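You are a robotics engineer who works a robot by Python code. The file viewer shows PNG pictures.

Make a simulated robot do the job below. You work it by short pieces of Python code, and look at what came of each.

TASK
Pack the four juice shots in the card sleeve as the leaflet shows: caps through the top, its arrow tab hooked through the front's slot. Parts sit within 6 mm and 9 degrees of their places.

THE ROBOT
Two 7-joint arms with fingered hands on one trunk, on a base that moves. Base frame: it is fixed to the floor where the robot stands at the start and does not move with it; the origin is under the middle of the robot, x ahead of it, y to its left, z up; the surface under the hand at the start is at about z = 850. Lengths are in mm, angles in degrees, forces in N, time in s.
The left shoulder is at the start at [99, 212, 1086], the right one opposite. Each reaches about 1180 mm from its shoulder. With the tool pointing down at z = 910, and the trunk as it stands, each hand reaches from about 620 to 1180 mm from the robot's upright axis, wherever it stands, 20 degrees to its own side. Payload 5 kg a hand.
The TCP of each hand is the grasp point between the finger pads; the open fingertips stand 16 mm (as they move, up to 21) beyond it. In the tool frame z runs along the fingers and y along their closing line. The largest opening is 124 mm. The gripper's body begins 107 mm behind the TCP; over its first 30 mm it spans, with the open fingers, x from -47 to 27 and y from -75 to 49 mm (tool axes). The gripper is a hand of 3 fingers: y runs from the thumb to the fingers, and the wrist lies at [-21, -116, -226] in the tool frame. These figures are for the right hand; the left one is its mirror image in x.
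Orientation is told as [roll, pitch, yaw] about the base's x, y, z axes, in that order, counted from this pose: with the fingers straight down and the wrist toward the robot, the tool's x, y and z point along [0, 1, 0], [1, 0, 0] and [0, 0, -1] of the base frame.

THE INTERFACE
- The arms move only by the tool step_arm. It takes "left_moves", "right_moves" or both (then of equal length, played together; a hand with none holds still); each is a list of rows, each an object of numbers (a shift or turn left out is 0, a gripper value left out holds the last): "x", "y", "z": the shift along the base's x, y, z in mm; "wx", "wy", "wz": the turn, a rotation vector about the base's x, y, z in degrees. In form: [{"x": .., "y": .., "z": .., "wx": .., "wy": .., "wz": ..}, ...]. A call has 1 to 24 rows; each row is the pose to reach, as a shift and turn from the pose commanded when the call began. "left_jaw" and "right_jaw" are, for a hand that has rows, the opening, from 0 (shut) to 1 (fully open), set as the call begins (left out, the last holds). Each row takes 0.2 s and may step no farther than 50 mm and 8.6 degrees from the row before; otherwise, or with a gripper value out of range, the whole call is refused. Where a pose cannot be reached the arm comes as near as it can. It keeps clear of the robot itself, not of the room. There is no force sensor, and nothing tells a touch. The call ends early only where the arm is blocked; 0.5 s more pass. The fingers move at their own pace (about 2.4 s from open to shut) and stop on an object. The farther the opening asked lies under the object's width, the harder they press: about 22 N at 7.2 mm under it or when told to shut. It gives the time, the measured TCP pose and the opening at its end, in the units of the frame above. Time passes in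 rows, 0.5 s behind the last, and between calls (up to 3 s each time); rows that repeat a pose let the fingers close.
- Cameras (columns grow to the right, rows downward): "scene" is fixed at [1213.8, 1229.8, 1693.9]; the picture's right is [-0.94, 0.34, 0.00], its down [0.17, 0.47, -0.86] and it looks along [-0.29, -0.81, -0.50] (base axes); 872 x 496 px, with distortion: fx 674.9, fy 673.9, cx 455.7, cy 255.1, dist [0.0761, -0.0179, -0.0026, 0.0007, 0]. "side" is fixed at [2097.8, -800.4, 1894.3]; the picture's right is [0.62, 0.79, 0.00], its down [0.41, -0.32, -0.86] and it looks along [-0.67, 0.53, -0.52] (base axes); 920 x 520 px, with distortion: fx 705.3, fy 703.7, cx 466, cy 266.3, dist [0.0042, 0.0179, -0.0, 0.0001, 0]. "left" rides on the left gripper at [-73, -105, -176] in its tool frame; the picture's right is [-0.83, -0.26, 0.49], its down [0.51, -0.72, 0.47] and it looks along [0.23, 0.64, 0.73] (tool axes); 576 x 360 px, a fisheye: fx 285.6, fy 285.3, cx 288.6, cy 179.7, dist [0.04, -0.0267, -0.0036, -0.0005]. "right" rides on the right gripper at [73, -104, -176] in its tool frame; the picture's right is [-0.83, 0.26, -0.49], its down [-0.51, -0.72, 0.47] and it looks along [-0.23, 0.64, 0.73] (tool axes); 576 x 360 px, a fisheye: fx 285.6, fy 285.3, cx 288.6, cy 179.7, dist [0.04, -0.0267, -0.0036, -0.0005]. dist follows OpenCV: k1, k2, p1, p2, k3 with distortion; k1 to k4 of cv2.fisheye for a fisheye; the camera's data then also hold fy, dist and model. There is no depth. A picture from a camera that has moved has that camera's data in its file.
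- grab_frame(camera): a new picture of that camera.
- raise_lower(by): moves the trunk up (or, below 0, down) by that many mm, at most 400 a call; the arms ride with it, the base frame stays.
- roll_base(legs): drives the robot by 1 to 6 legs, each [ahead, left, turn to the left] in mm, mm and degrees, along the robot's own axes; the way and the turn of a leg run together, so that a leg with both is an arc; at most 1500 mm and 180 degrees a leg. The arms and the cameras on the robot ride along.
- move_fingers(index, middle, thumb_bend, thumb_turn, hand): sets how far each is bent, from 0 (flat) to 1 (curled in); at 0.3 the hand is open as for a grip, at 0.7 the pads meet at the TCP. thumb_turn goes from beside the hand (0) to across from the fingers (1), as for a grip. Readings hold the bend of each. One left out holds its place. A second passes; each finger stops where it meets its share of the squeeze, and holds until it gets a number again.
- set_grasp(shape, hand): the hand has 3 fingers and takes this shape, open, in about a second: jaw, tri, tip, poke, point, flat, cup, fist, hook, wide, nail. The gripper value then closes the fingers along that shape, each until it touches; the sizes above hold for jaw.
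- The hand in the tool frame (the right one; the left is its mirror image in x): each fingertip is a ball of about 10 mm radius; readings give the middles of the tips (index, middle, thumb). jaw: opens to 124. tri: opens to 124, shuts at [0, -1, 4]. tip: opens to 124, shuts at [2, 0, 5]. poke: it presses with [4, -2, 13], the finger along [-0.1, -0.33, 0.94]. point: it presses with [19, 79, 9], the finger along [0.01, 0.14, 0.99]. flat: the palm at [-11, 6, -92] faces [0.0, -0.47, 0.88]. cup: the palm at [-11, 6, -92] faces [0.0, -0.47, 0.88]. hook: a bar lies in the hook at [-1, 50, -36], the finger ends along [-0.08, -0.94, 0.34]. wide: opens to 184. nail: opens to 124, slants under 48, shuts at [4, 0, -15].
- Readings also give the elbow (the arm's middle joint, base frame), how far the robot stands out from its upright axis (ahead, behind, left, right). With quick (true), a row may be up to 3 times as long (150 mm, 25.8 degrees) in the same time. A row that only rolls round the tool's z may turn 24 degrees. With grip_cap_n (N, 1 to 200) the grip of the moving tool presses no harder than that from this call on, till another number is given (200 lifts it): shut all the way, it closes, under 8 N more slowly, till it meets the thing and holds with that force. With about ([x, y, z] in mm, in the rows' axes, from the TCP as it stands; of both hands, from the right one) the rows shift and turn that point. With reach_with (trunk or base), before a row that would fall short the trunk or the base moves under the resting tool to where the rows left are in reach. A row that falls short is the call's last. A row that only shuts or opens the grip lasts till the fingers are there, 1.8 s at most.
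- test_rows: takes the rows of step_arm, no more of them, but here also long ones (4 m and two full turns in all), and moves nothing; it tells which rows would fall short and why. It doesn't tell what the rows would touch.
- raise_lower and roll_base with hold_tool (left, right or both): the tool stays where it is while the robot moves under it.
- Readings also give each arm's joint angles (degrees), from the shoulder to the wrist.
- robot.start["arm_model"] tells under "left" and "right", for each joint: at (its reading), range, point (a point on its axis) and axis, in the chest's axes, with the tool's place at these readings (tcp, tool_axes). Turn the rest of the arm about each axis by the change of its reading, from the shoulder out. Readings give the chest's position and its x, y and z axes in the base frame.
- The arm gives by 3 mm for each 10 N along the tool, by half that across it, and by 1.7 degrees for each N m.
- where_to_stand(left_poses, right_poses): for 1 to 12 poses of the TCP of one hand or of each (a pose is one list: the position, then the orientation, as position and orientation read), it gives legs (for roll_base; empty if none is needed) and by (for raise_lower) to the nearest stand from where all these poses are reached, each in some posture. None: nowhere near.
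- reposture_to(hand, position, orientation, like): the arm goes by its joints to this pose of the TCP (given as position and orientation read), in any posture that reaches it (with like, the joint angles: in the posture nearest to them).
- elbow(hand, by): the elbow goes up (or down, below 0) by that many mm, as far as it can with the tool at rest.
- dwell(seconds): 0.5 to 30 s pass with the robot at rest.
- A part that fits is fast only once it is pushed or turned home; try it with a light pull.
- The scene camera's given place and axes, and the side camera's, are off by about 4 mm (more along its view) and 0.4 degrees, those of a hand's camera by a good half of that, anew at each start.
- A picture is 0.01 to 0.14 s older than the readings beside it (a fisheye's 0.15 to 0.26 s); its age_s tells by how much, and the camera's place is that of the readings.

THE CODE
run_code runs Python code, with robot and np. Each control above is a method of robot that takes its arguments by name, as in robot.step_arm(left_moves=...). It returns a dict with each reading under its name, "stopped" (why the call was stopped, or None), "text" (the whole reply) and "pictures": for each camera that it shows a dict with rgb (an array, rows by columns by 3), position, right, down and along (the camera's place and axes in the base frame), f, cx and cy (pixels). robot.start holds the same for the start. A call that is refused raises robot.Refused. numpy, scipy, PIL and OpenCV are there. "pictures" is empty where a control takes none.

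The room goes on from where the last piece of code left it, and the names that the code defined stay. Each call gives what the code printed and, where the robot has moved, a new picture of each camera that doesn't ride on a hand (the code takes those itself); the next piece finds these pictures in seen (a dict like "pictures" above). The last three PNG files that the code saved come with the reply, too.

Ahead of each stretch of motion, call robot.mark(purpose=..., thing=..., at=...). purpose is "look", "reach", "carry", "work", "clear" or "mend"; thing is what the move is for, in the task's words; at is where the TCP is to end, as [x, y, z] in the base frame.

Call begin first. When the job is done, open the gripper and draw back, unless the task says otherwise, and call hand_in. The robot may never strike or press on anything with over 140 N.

Request:
begin()

```text
The code runs in /workdir/runs/start0.
time_s: 0.0
left_position: [614.0, 539.1, 1138.8]
left_orientation: [0.0, 0.0, 0.0]
left_finger_gap: 123.5
left_shape: jaw
left_bend: [0.3, 0.3, 0.3, 0.97]
left_fingertips: [[-9.2, 71.2, 4.3], [16.3, 71.6, 4.9], [0.0, -71.9, 1.9]]
left_joint angles: [89.7, 76.3, -8.5, 108.0, 79.9, -101.9, 20.0]
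left_elbow: [212.9, 674.8, 1041.0]
right_position: [762.0, -176.4, 1130.2]
right_orientation: [0.1, 0.1, 0.1]
right_finger_gap: 123.5
right_shape: jaw
right_bend: [0.3, 0.3, 0.3, 0.97]
right_fingertips: [[8.4, 70.9, 4.9], [-15.9, 72.0, 5.3], [-0.3, -72.3, 2.0]]
right_joint angles: [115.0, 34.8, -37.9, 106.2, 55.4, -115.2, 45.3]
right_elbow: [501.9, -467.3, 1032.8]
trunk travel left (down, up): [-275.0, 288.0]
robot x, y, heading: [-0.0, 5.9, 0.3]
stands out: [858.0, 297.0, 760.0, 562.0]
chest position: [82.8, -0.3, 1098.0]
chest axes: [[0.8074, 0.0, -0.59], [0.0, 1.0, 0.0], [0.59, 0.0, 0.8074]]
at 0 s; pictures: scene, side
```

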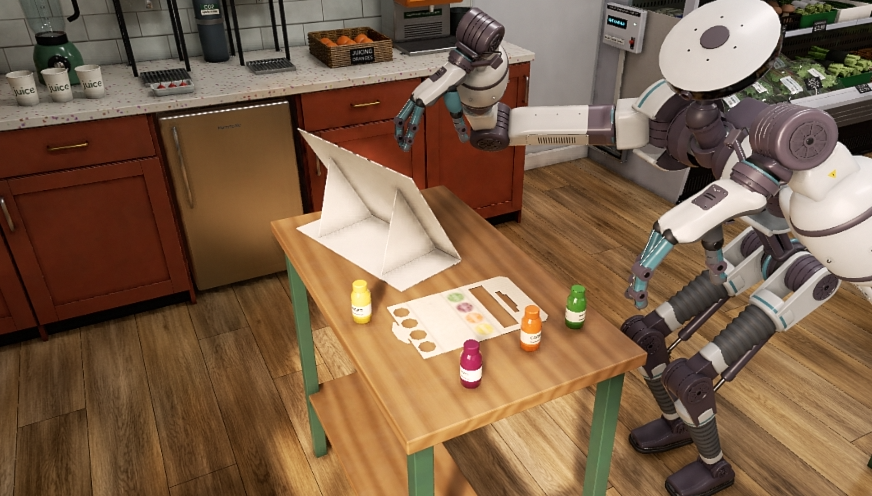

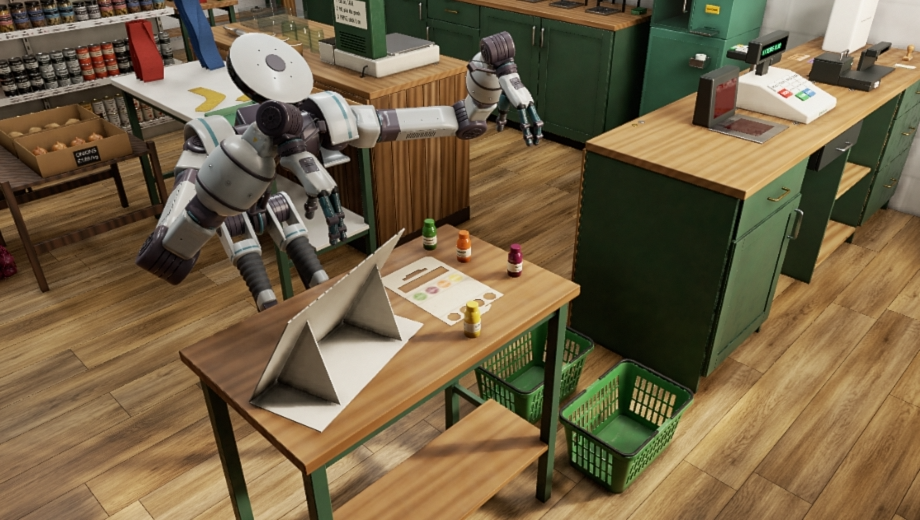

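```python
import numpy as np, cv2
from PIL import Image
print(robot.start.keys())
P={}
for c in ['scene','side','left','right']:
    r=robot.grab_frame(camera=c)
    print(r.keys())
    p=r['pictures'][c]; P[c]=p
    print({k:v for k,v in p.items() if k!='rgb'})
    Image.fromarray(p['rgb']).save(f'{c}0.png')
print(robot.start['arm_model'])
im=Image.fromarray(P['scene']['rgb']).crop((330,250,610,410)).resize((1400,800),Image.LANCZOS); im.save('a.png')
for c in ['left','right']:
    Image.fromarray(P[c]['rgb']).resize((1152,720),Image.LANCZOS).save(f'{c}b.png')
```

```text
dict_keys(['stopped', 'text', 'time_s', 'left_position', 'left_orientation', 'left_finger_gap', 'left_shape', 'left_bend', 'left_fingertips', 'left_joint angles', 'left_elbow', 'right_position', 'right_orientation', 'right_finger_gap', 'right_shape', 'right_bend', 'right_fingertips', 'right_joint angles', 'right_elbow', 'trunk travel left (down, up)', 'robot x, y, heading', 'stands out', 'chest position', 'chest axes', 'pictures', 'arm_model'])
dict_keys(['stopped', 'text', 'taken', 'pictures'])
{'position': array([1213.8, 1229.8, 1693.9]), 'right': array([-0.9411,  0.3382,  0.    ]), 'down': array([ 0.1702,  0.4736, -0.8641]), 'along': array([-0.2922, -0.8132, -0.5032]), 'f': 674.9, 'cx': 455.7, 'cy': 255.1, 'fy': 673.9, 'dist': array([ 0.0761, -0.0179, -0.0026,  0.0007,  0.    ]), 'model': 'radial', 'age_s': 0.121}
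dict_keys(['stopped', 'text', 'taken', 'pictures'])
{'position': array([2097.8, -800.4, 1894.3]), 'right': array([0.6156, 0.7881, 0.    ]), 'down': array([ 0.4074, -0.3182, -0.856 ]), 'along': array([-0.6746,  0.527 , -0.517 ]), 'f': 705.3, 'cx': 466.0, 'cy': 266.3, 'fy': 703.7, 'dist': array([ 0.0042,  0.0179, -0.    ,  0.0001,  0.    ]), 'model': 'radial', 'age_s': 0.107}
dict_keys(['stopped', 'text', 'taken', 'pictures'])
{'position': array([ 510.1,  467.2, 1314.6]), 'right': array([-0.2612, -0.8304, -0.4922]), 'down': array([-0.7219,  0.5066, -0.4715]), 'along': array([ 0.6408,  0.2322, -0.7317]), 'f': 285.6, 'cx': 288.6, 'cy': 179.7, 'fy': 285.3, 'dist': array([ 0.04  , -0.0267, -0.0036, -0.0005]), 'model': 'fisheye', 'age_s': 0.201}
dict_keys(['stopped', 'text', 'taken', 'pictures'])
{'position': array([ 657.2, -103.2, 1306.8]), 'right': array([ 0.2612, -0.8311,  0.4909]), 'down': array([-0.7227, -0.5056, -0.4713]), 'along': array([ 0.6399, -0.2317, -0.7327]), 'f': 285.6, 'cx': 288.6, 'cy': 179.7, 'fy': 285.3, 'dist': array([ 0.04  , -0.0267, -0.0036, -0.0005]), 'model': 'fisheye', 'age_s': 0.19}
{'left': {'at': [89.66, 76.31, -8.47, 108.0, 79.92, -101.95, 19.95], 'range': [[-66.0, 170.0], [-23.0, 147.0], [-147.0, 147.0], [2.0, 144.0], [-164.0, 164.0], [-115.0, 115.0], [-172.0, 172.0]], 'point': [[20.0, 127.9, 0.0], [20.0, 211.7, 0.0], [54.0, 351.2, -0.2], [138.5, 675.3, 34.8], [158.0, 661.0, 178.6], [178.6, 560.8, 461.0], [231.2, 560.8, 445.0]], 'axis': [[0.0, -1.0, 0.0], [0.0059, 0.0, 1.0], [-0.2366, -0.9716, 0.0014], [0.9601, -0.234, -0.1531], [-0.0686, 0.3334, -0.9403], [-0.0989, -0.9401, -0.3262], [-0.957, 0.0001, 0.29]], 'slides': [False, False, False, False, False, False, False], 'tcp': [405.1, 539.5, 347.1], 'tool_axes': [[-0.0001, 1.0, -0.0005], [0.8076, 0.0003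, 0.5898], [0.5898, -0.0003, -0.8076]]}, 'right': {'at': [114.96, 34.83, -37.88, 106.19, 55.43, -115.17, 45.33], 'range': [[-66.0, 170.0], [-23.0, 147.0], [-147.0, 147.0], [2.0, 144.0], [-164.0, 164.0], [-115.0, 115.0], [-172.0, 172.0]], 'point': [[20.0, -128.0, 0.0], [20.0, -211.7, 0.0], [126.8, -293.7, 49.7], [375.5, -466.8, 196.7], [369.6, -390.6, 320.9], [303.0, -197.4, 540.9], [355.6, -197.4, 524.9]], 'axis': [[0.0, -1.0, 0.0], [0.422, 0.0, -0.9066], [0.7442, -0.5711, 0.3464], [-0.6678, -0.6479, 0.3665], [-0.222, 0.6433, 0.7327], [0.2062, -0.7035, 0.6801], [0.9569, -0.0002, -0.2903]], 'slides': [False, False, False, False, False, False, False], 'tcp': [529.4, -176.1, 427.0], 'tool_axes': [[0.0003, 1.0, 0.0006], [0.8077, -0.0006, 0.5896], [0.5896, 0.0003, -0.8077]]}}
at 0 s; pictures: a.png, leftb.png, rightb.png
```

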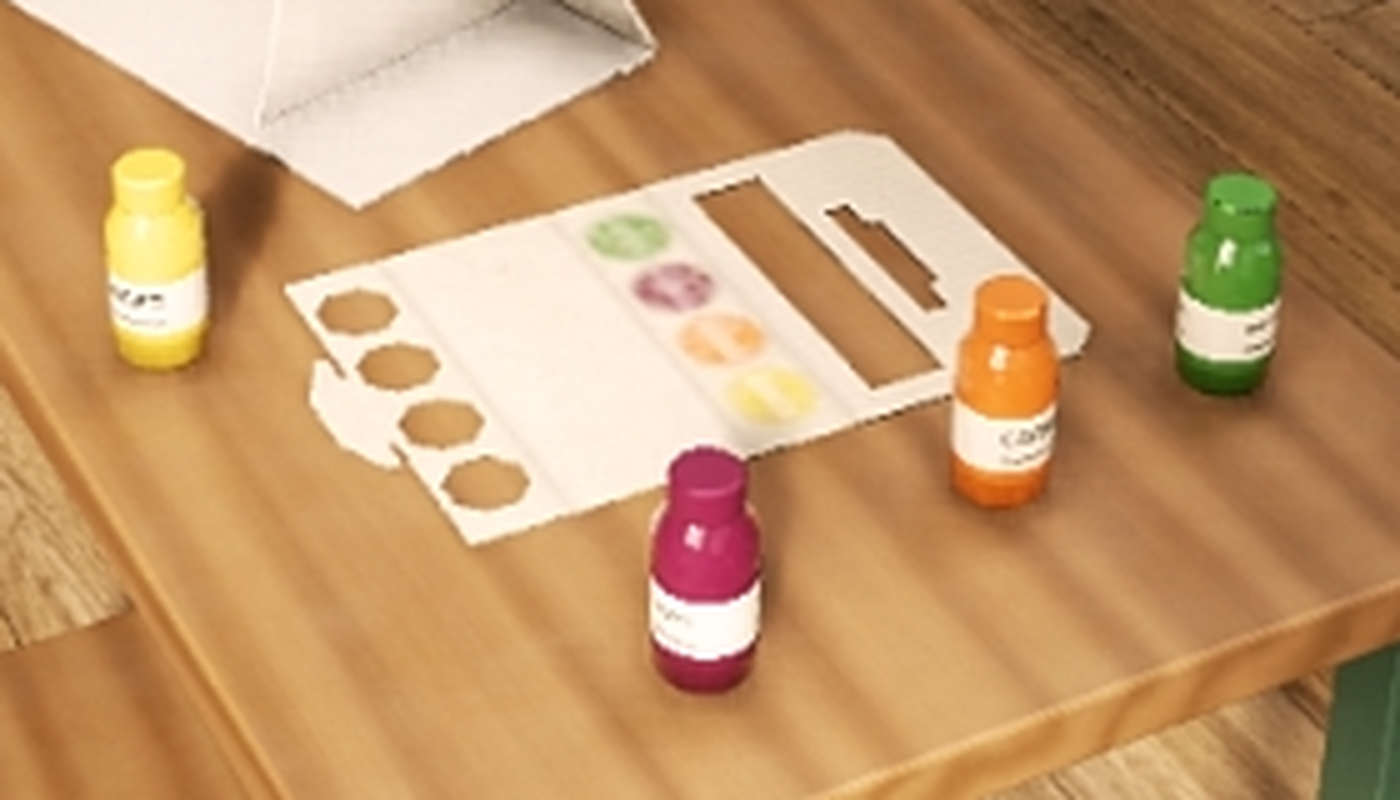

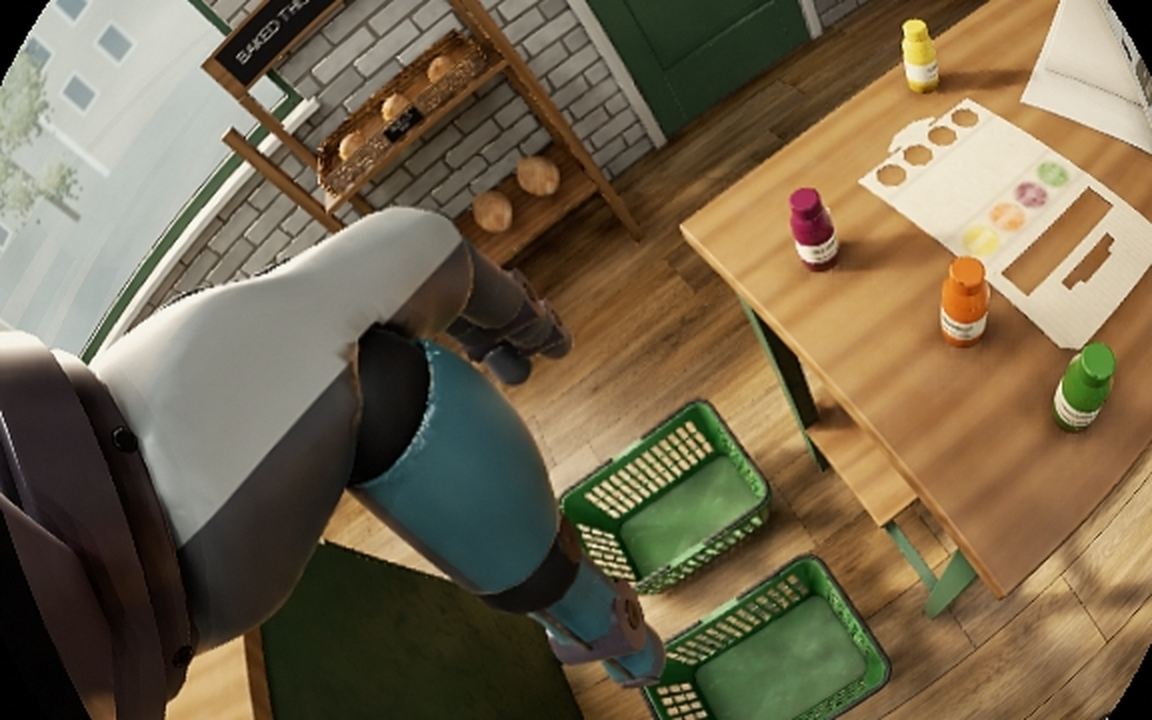

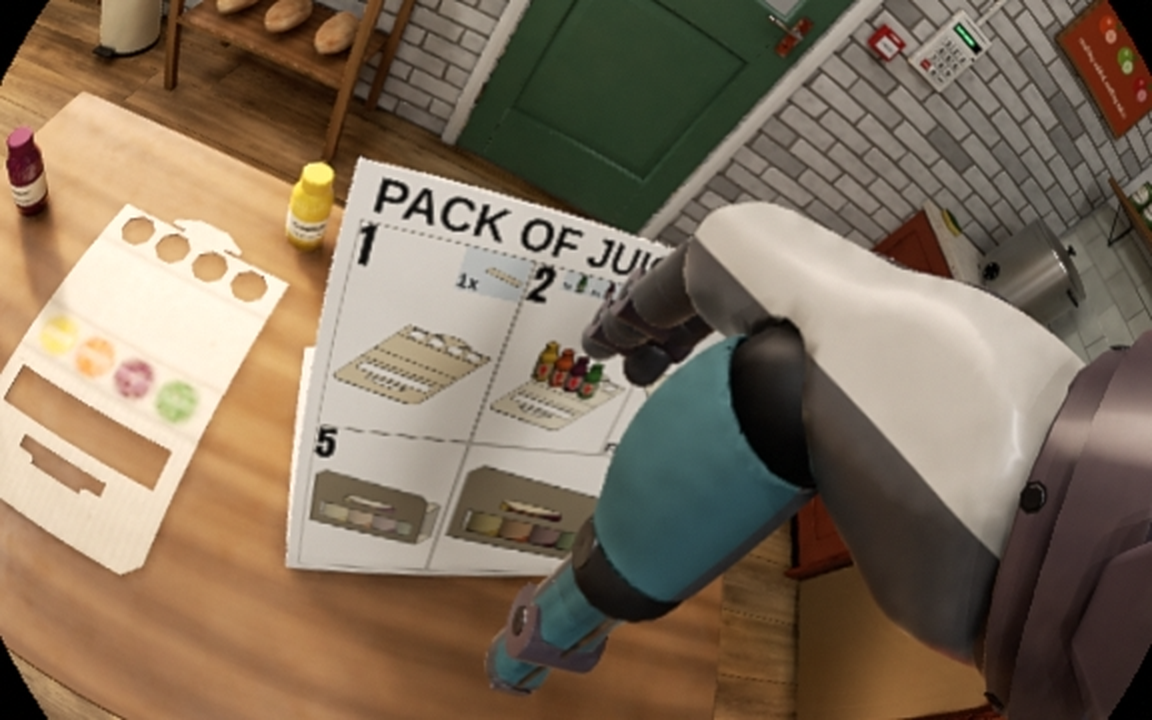

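```python
from scipy.spatial.transform import Rotation as Rot
from scipy.optimize import least_squares
def K(p): return np.array([[p['f'],0,p['cx']],[0,p['fy'],p['cy']],[0,0,1.]])
def RC(p): return np.array([p['right'],p['down'],p['along']],float)
def proj(p,X):
    X=np.atleast_2d(np.array(X,float)); c=(X-p['position'])@RC(p).T
    if p['model']=='fisheye':
        r=np.hypot(c[:,0],c[:,1]); th=np.arctan2(r,c[:,2]); k=p['dist']
        td=th*(1+k[0]*th**2+k[1]*th**4+k[2]*th**6+k[3]*th**8)
        s=td/np.maximum(r,1e-9)
        return np.c_[p['f']*s*c[:,0]+p['cx'],p['fy']*s*c[:,1]+p['cy']]
    uv,_=cv2.projectPoints(c,np.zeros(3),np.zeros(3),K(p),np.array(p['dist'],float)); return uv[:,0]
def ray(p,uv):
    uv=np.array(uv,float).reshape(-1,1,2)
    if p['model']=='fisheye':
        x=(uv[:,0,0]-p['cx'])/p['f']; y=(uv[:,0,1]-p['cy'])/p['fy']; td=np.hypot(x,y); th=td.copy(); k=p['dist']
        for i in range(20):
            f=th*(1+k[0]*th**2+k[1]*th**4+k[2]*th**6+k[3]*th**8)-td
            d=1+3*k[0]*th**2+5*k[1]*th**4+7*k[2]*th**6+9*k[3]*th**8
            th-=f/d
        s=np.sin(th)/np.maximum(td,1e-9); c=np.c_[x*s,y*s,np.cos(th)]
    else:
        n=cv2.undistortPoints(uv,K(p),np.array(p['dist'],float))[:,0]; c=np.c_[n,np.ones(len(n))]; c/=np.linalg.norm(c,axis=1)[:,None]
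    return c@RC(p)
def onz(p,uv,z):
    d=ray(p,uv); t=(z-p['position'][2])/d[:,2]; return p['position']+d*t[:,None]
def tri(obs):
    A=np.zeros((3,3)); b=np.zeros(3)
    for p,uv in obs:
        d=ray(p,uv)[0]; M=np.eye(3)-np.outer(d,d); A+=M; b+=M@p['position']
    X=np.linalg.solve(A,b)
    return X,[np.round(proj(p,X)[0]-np.array(uv),1) for p,uv in obs]
def warp(p,O,U,V,w,h,s):
    # pixel (i,j) -> O+U*i/s+V*j/s
    i,j=np.meshgrid(np.arange(int(w*s)),np.arange(int(h*s)))
    X=np.array(O,float)+i.reshape(-1,1)*np.array(U,float)/s+j.reshape(-1,1)*np.array(V,float)/s
    uv=proj(p,X).astype(np.float32).reshape(i.shape+(2,))
    return cv2.remap(p['rgb'],uv[...,0],uv[...,1],cv2.INTER_CUBIC)
def crop(p,box,s,name,grid=True):
    x0,y0,x1,y1=box
    im=cv2.resize(p['rgb'][y0:y1,x0:x1],None,fx=s,fy=s,interpolation=cv2.INTER_CUBIC).copy()
    if grid:
        for x in range((x0//20+1)*20,x1,20):
            X=int((x-x0+.5)*s); cv2.line(im,(X,0),(X,8),(0,0,255),1); cv2.putText(im,str(x),(X-12,20),0,0.4,(0,0,255),1)
        for y in range((y0//20+1)*20,y1,20):
            Y=int((y-y0+.5)*s); cv2.line(im,(0,Y),(8,Y),(0,0,255),1); cv2.putText(im,str(y),(10,Y+4),0,0.4,(0,0,255),1)
    if name: Image.fromarray(im).save(name)
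    return im
def top(p,z,x0=560,x1=1080,y0=-100,y1=420,s=2):
    im=warp(p,[x1,y1,z],[0,-1,0],[-1,0,0],y1-y0,x1-x0,s).copy()
    for y in range((y0//50+1)*50,y1,50):
        X=int((y1-y)*s); cv2.line(im,(X,0),(X,10),(0,0,255),1); cv2.putText(im,str(y),(X-12,22),0,0.4,(0,0,255),1)
    for x in range((x0//50+1)*50,x1,50):
        Y=int((x1-x)*s); cv2.line(im,(0,Y),(10,Y),(0,0,255),1); cv2.putText(im,str(x),(12,Y+4),0,0.4,(0,0,255),1)
    return im
a=[top(P[c],850,s=1.4) for c in ['scene','side','left','right']]
Image.fromarray(np.vstack([np.hstack(a[:2]),np.hstack(a[2:])])).save('a.png')
crop(P['right'],(130,70,340,300),5,'b.png')
crop(P['side'],(360,200,560,350),6,'c.png')
```

```text
at 0 s; pictures: a.png, b.png, c.png
```

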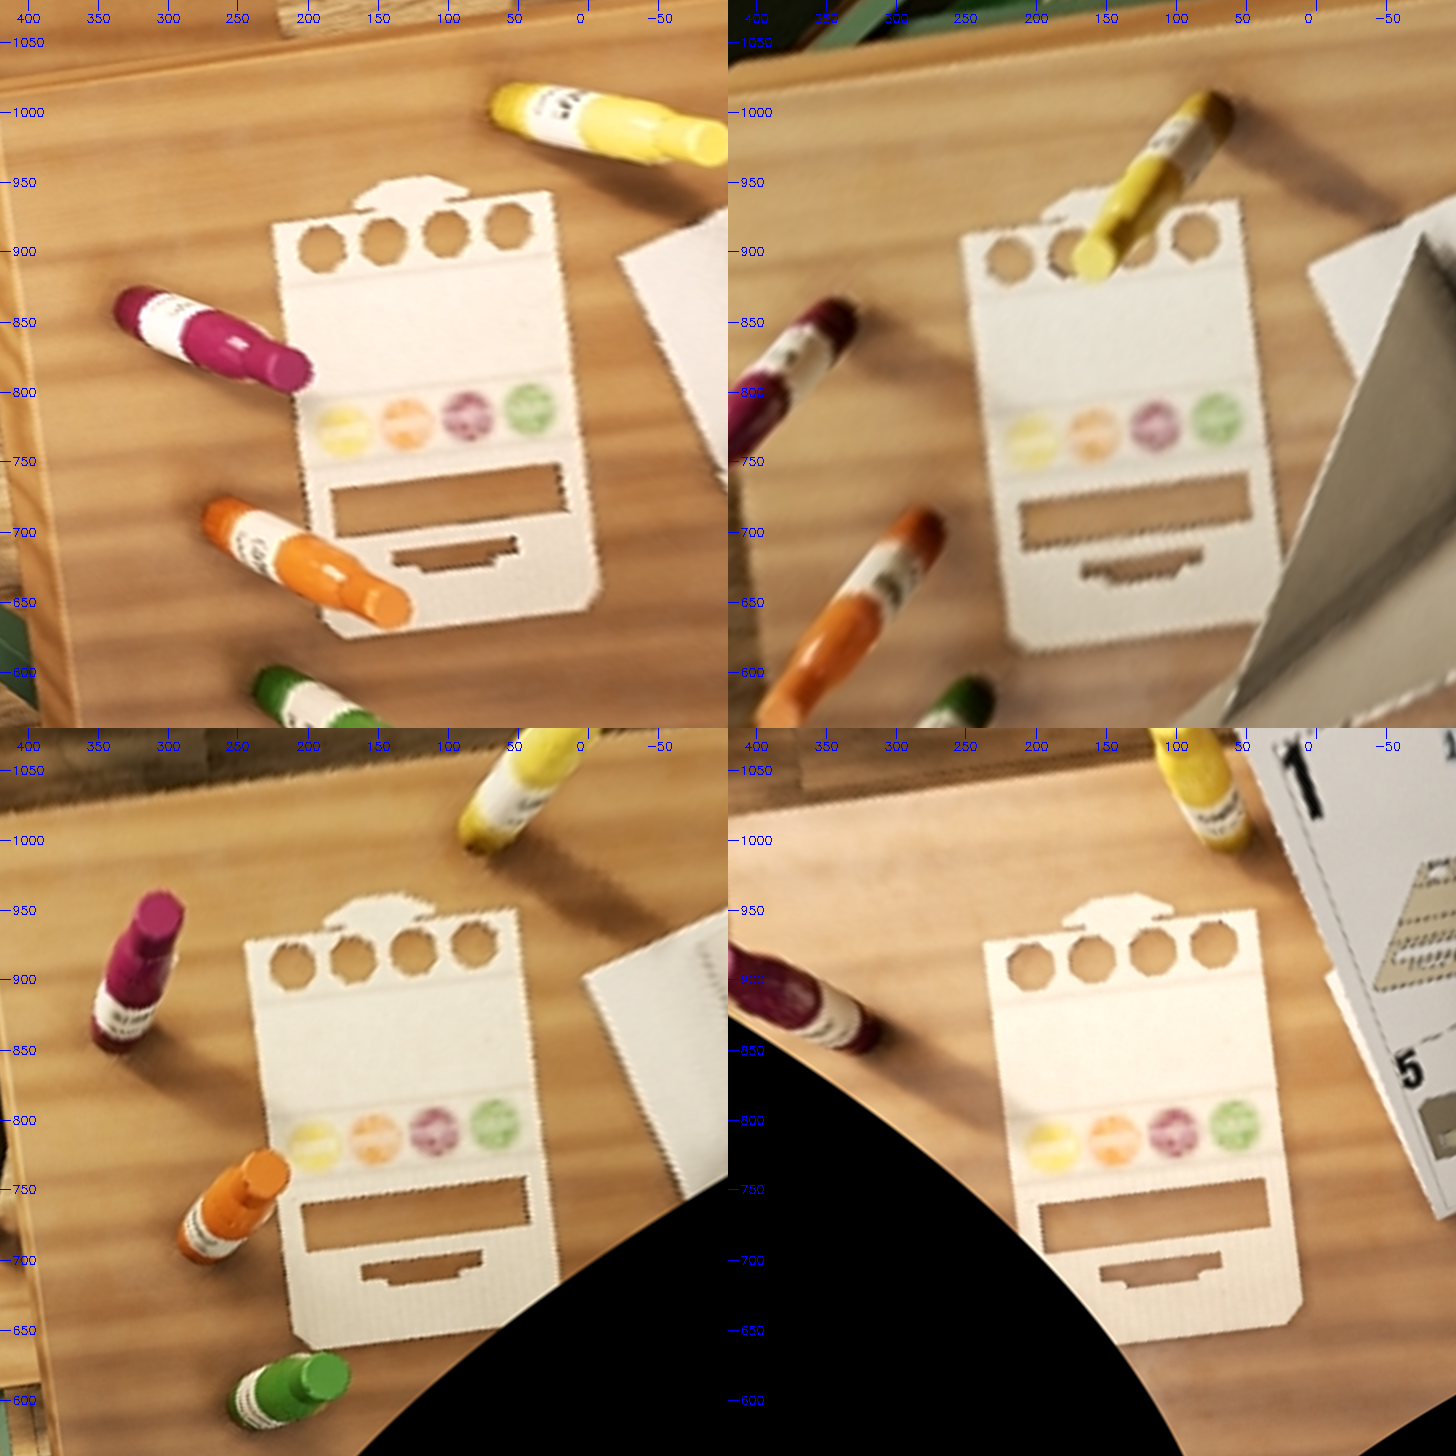

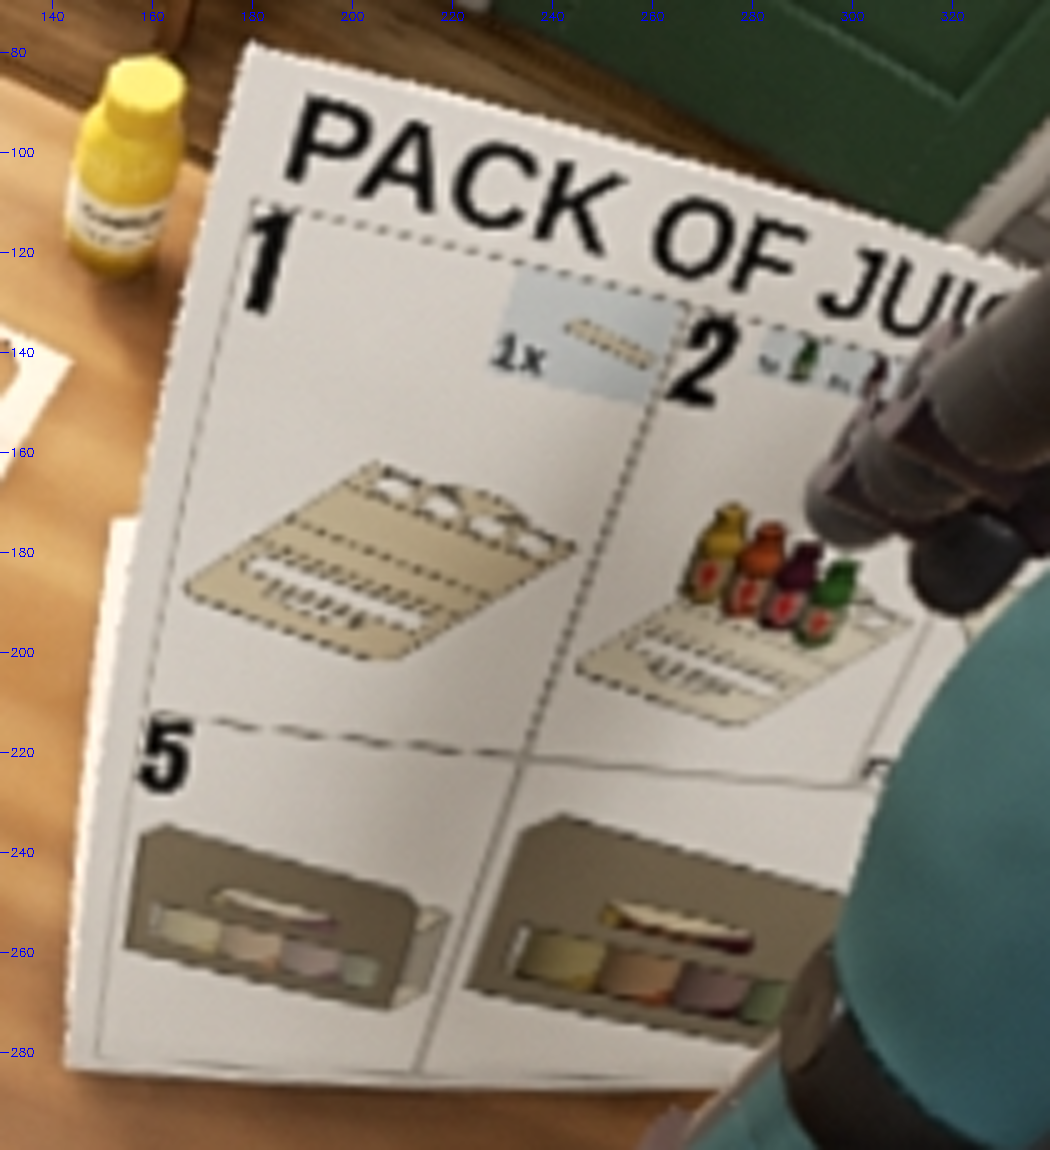

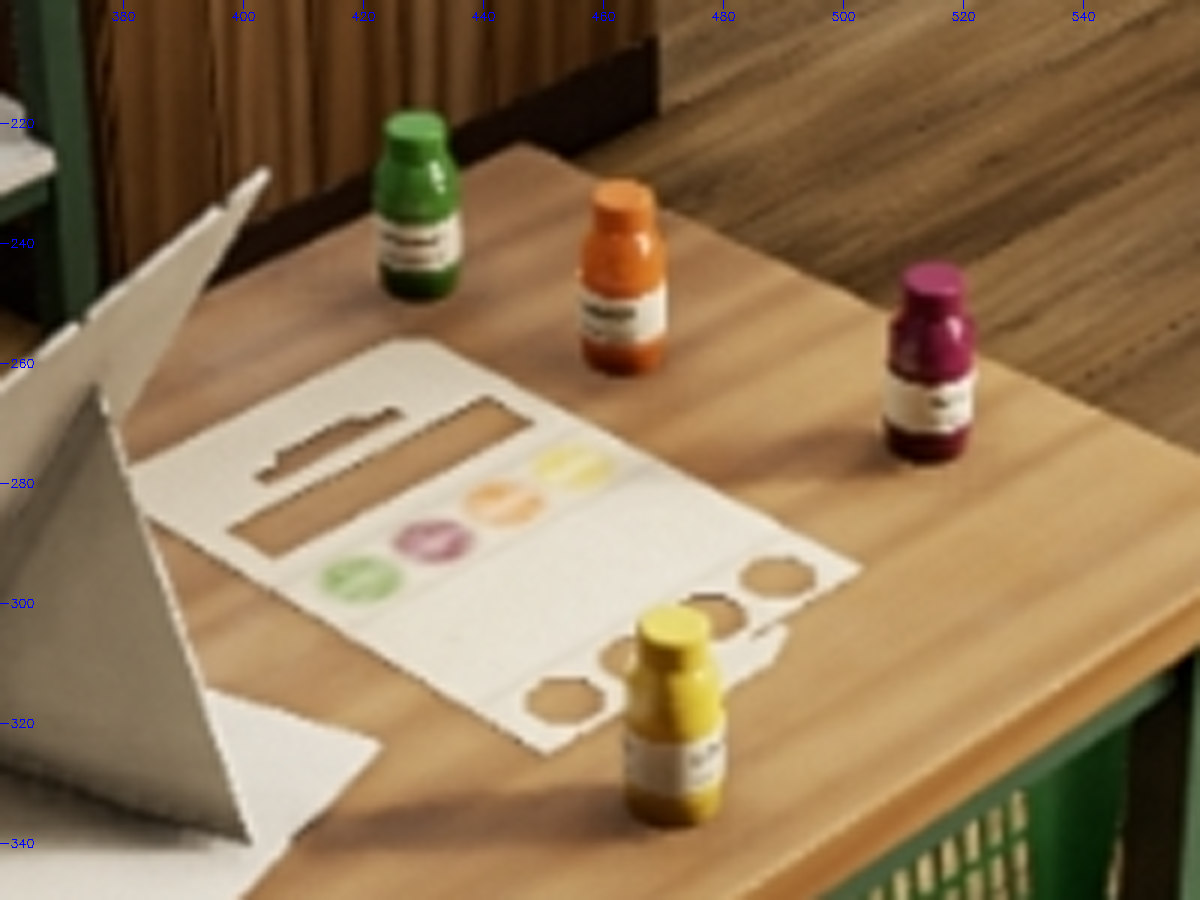

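```python
crop(P['scene'],(380,265,560,370),8,'a.png')
crop(P['left'],(420,35,576,185),8,'b.png')
crop(P['right'],(0,90,155,295),6,'c.png')
```

```text
at 0 s; pictures: a.png, b.png, c.png
```

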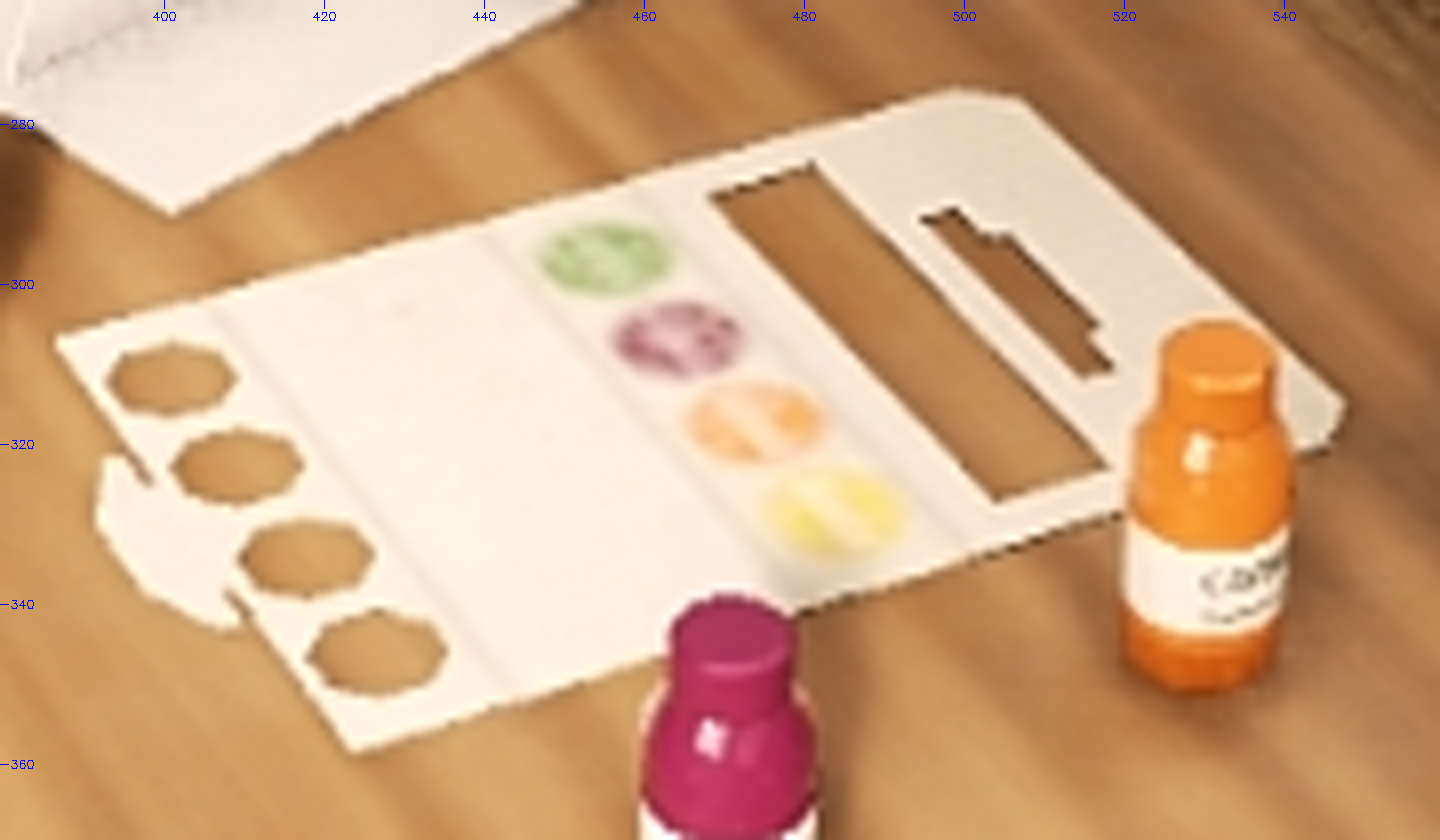

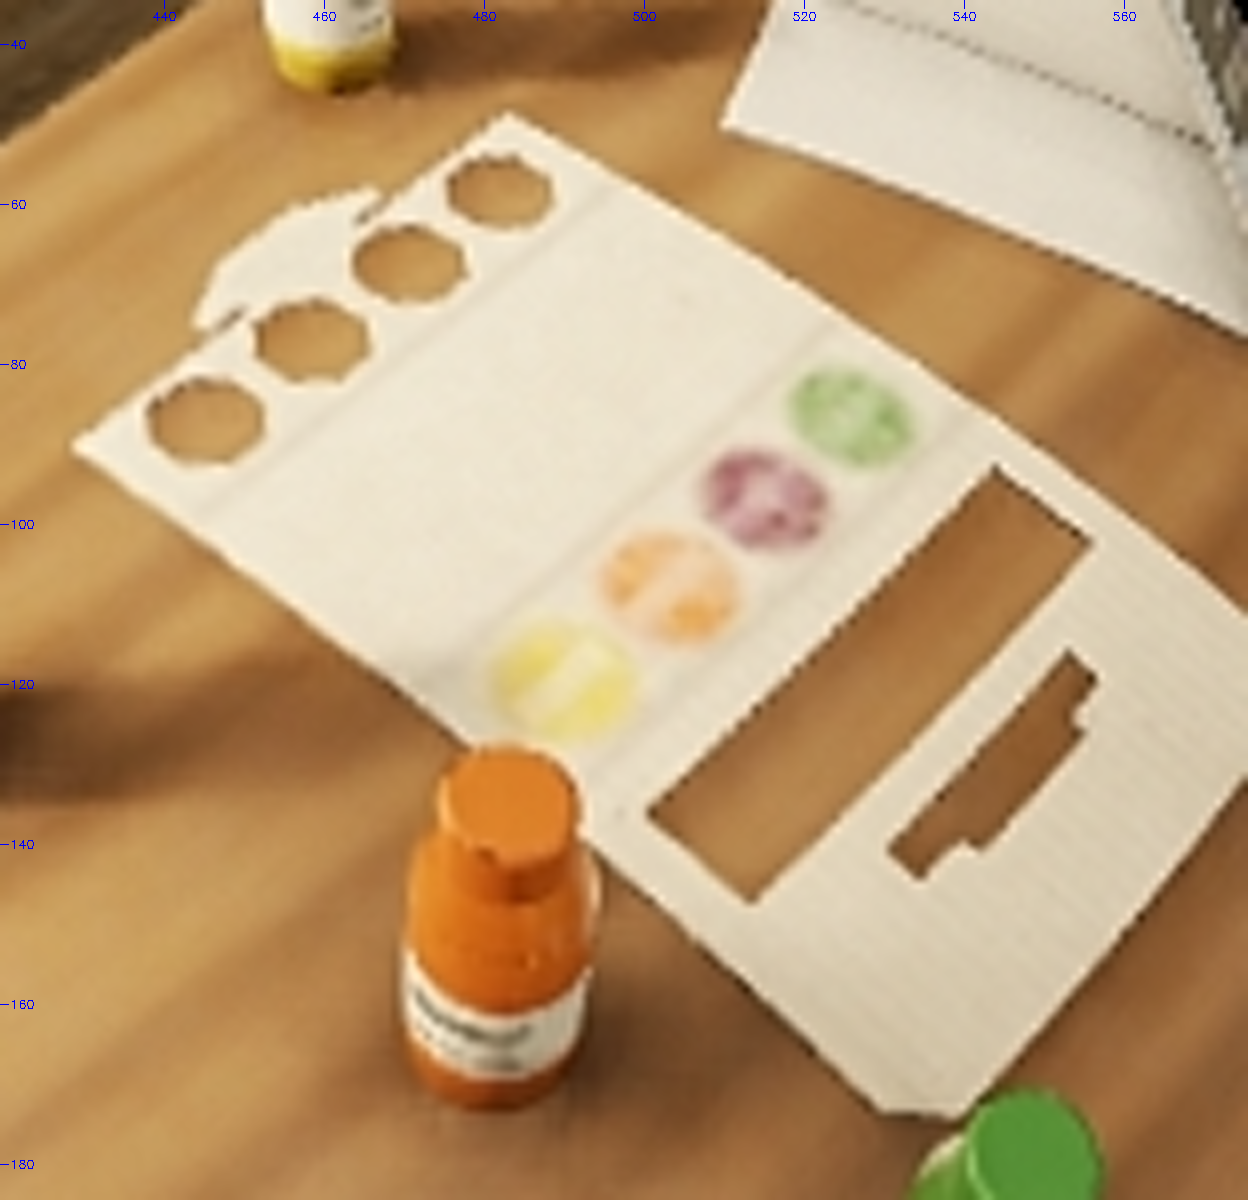

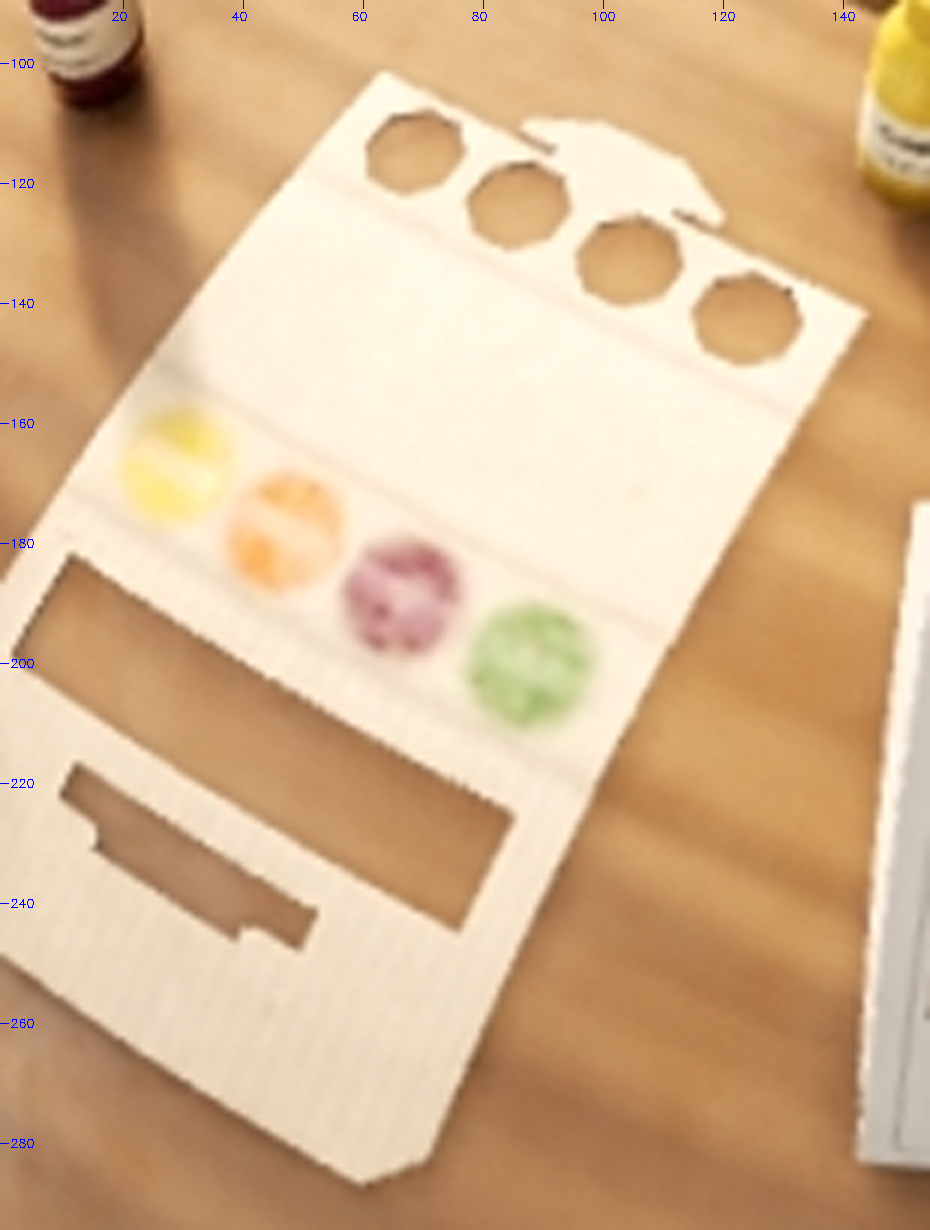

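```python
def cc(o,s,d): return {k:(o[0]+v[0]/s-.5,o[1]+v[1]/s-.5) for k,v in d.items()}
OB={}
OB['scene']=cc((380,265),8,dict(FL=(353,753),FR=(54,340),h1=(377,652),h2=(306,558),h3=(238,466),h4=(172,379),cy=(835,513),co=(755,423),cp=(679,340),cg=(605,259),wfl=(997,502),wnl=(1109,466),wfr=(709,196),wnr=(814,161),sl=(1085,379),sr=(919,217),leaf=(173,215),nrs=(958,88),nre=(1020,99),nle=(1346,402),nls=(1328,445),O=(1218,354),Pu=(731,634)))
OB['scene'].update(cc((330,250),5,dict(Y=(149,166),G=(1241,191))))
OB['left']=cc((420,35),8,dict(FL=(70,445),FR=(509,112),h1=(205,421),h2=(312,341),h3=(409,264),h4=(500,192),cy=(563,681),co=(670,588),cp=(765,499),cg=(851,417),wfl=(646,812),wnl=(751,905),wfr=(995,465),wnr=(1093,543),sl=(886,851),sr=(1069,650),leaf=(721,125),nls=(881,1111),nle=(957,1118),O=(511,803)))
OB['left'].update(cc((0,0),2,dict(Y=(916,27),Pu=(806,199),G=(1098,358))))
OB['right']=cc((0,90),6,dict(FL=(383,70),FR=(869,314),h1=(415,152),h2=(518,205),h3=(629,260),h4=(747,319),cy=(176,464),co=(285,531),cp=(403,597),cg=(530,665),wfl=(72,552),wnl=(10,657),wfr=(515,817),wnr=(460,933),sl=(76,761),sr=(319,911),leaf=(914,503),nrs=(428,1162),nre=(362,1187)))
OB['right'].update(cc((130,70),5,dict(Y=(146,84)))); OB['right'].update(cc((0,0),2,dict(Pu=(21,138))))
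OB['side']=cc((360,200),6,dict(FL=(863,568),FR=(547,756),h1=(778,577),h4=(565,700),cy=(573,466),co=(504,503),cp=(433,541),cg=(361,579),wfl=(535,423),wnl=(490,396),wfr=(274,558),wnr=(227,529),leaf=(383,745),G=(415,126),O=(623,194),Pu=(934,277),Y=(674,625)))
def adj(p,d):
    q=dict(p); R=Rot.from_rotvec(np.radians(d[3:6])).as_matrix(); M=RC(p)
    # offsets in the camera's own axes
    q['position']=np.array(p['position'])+np.array(d[:3])@M
    M2=R@M; q['right'],q['down'],q['along']=M2
    return q
cams=['scene','side','left','right']
names=sorted({k for c in cams for k in OB[c]})
X0=np.array([tri([(P[c],OB[c][n]) for c in cams if n in OB[c]])[0] for n in names])
def res(v):
    D=v[:24].reshape(4,6); X=v[24:].reshape(-1,3); r=[]
    for i,c in enumerate(cams):
        q=adj(P[c],D[i]); ns=list(OB[c]); 
        r.append(((proj(q,X[[names.index(n) for n in ns]])-np.array([OB[c][n] for n in ns]))/0.3).ravel())
        sg=np.array([2.5,2.5,4,.25,.25,.25])*(1 if i<2 else .6)
        r.append(D[i]/sg)
    zc=[X[names.index(n),2] for n in ['cy','co','cp','cg']]; r.append((np.array(zc)-np.mean(zc))/0.2)
    zc=[X[names.index(n),2] for n in ['Y','O','Pu','G']]; r.append((np.array(zc)-np.mean(zc))/0.2)
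    return np.concatenate(r)
s=least_squares(res,np.r_[np.zeros(24),X0.ravel()],loss='soft_l1')
D=s.x[:24].reshape(4,6); X=s.x[24:].reshape(-1,3); print(np.round(D,2), np.sqrt(np.mean(s.fun**2)))
np.set_printoptions(suppress=True,precision=2,linewidth=160)
for n,x,x0 in zip(names,X,X0): print(n,x.round(1),x0.round(1))
PT=dict(zip(names,X)); CD=dict(zip(cams,D))
```

```text
[[-0.98  0.92 -1.2   0.43  0.04 -0.04]
 [-0.35  0.12  0.48  0.36 -0.01 -0.04]
 [ 0.16 -0.4  -4.   -0.01 -0.14 -0.  ]
 [-0.62  0.01  0.53 -0.15  0.13  0.05]] 0.5795617822248335
FL [927.3 240.8 849.3] [924.1 241.3 857.3]
FR [951.4  45.5 848.6] [948.   47.1 856.5]
G [596.5 234.7 936.5] [595.6 239.5 949. ]
O [714.1 270.4 936.5] [711.6 274.8 948.3]
Pu [864.3 331.8 936.4] [861.8 332.1 943.8]
Y [1008.6   67.3  936.5] [1005.    68.6  943.2]
cg [796.6  60.1 848.9] [794.4  61.7 857.6]
co [785.6 146.7 848.9] [783.4 147.8 857.7]
cp [791.2 103.4 848.9] [788.9 104.7 857.5]
cy [780.5 190.6 849. ] [778.3 191.4 858.1]
h1 [909.6 206.  849.4] [906.5 206.7 857.4]
h2 [915.  162.7 849.1] [912.6 161.9 854.6]
h3 [920.4 119.2 849.4] [918.1 118.7 855. ]
h4 [925.8  75.2 849.3] [922.6  76.6 857.3]
leaf [903.5  -3.4 848.3] [900.5  -1.6 856.7]
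nle [634.3 191.5 849.2] [634.9 201.6 867.1]
nls [646.6 205.5 848. ] [646.8 214.9 865.4]
nre [654.5  22.5 848.4] [653.2  18.7 861.2]
nrs [669.7  10.7 848.4] [668.1   7.1 861.3]
sl [695.1 157.3 848.7] [694.3 157.1 855.1]
sr [706.6  70.2 848.8] [705.7  70.3 855.5]
wfl [739.2 200.1 849.1] [737.3 200.8 858.1]
wfr [758.8  38.8 848.9] [756.9  40.7 857.9]
wnl [704.5 196.1 848.7] [703.4 197.4 858.1]
wnr [724.5  34.3 848.7] [723.2  36.6 858.1]
at 0 s; pictures: none, as the robot has not moved
```

```python
Q={c:adj(P[c],CD[c]) for c in cams}
SO=np.array([788.5,125.2,849.]); ang=np.radians(7.03)
U=np.array([np.cos(ang),np.sin(ang),0]); V=np.array([-np.sin(ang),np.cos(ang),0]); W=np.array([0,0,1.])
def S(u,v,w=0): return SO+u*U+v*V+w*W
def toS(X): return (np.array(X)-SO)@np.array([U,V,W]).T
def stop(p,w=0,u0=-160,u1=190,v0=-110,v1=110,s=3,step=10):
    im=warp(p,S(u1,v1,w),-V,-U,v1-v0,u1-u0,s).copy()
    for v in range((v0//step+1)*step,v1,step):
        X=int((v1-v)*s); cv2.line(im,(X,0),(X,8),(0,0,255),1)
        if v%(2*step)==0: cv2.putText(im,str(v),(X-12,22),0,0.4,(0,0,255),1)
    for u in range((u0//step+1)*step,u1,step):
        Y=int((u1-u)*s); cv2.line(im,(0,Y),(8,Y),(0,0,255),1)
        if u%(2*step)==0: cv2.putText(im,str(u),(10,Y+4),0,0.4,(0,0,255),1)
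    return im
a=[stop(Q[c],s=4) for c in ['scene','left','right']]
Image.fromarray(np.hstack([a[0],a[2]])).save('a.png')
for c in ['scene','left','right','side']:
    im=warp(Q[c],S(190,60),-V,-U,120,350,4).astype(float).mean(2)
    pr=np.median(im,axis=1); us=190-np.arange(len(pr))/4
    out=[]
    for lo,hi in [(98,112),(19,32),(-32,-19)]:
        m=(us>lo)&(us<hi); out.append(us[m][np.argmin(pr[m])])
    print(c,out)
crop(P['scene'],(260,110,480,300),5,'b.png')
crop(P['side'],(230,210,440,445),5,'c.png')
```

```text
scene [np.float64(107.25), np.float64(25.0), np.float64(-22.25)]
left [np.float64(107.0), np.float64(24.5), np.float64(-23.0)]
right [np.float64(107.0), np.float64(24.5), np.float64(-22.25)]
side [np.float64(107.75), np.float64(25.25), np.float64(-20.25)]
at 0 s; pictures: a.png, b.png, c.png
```

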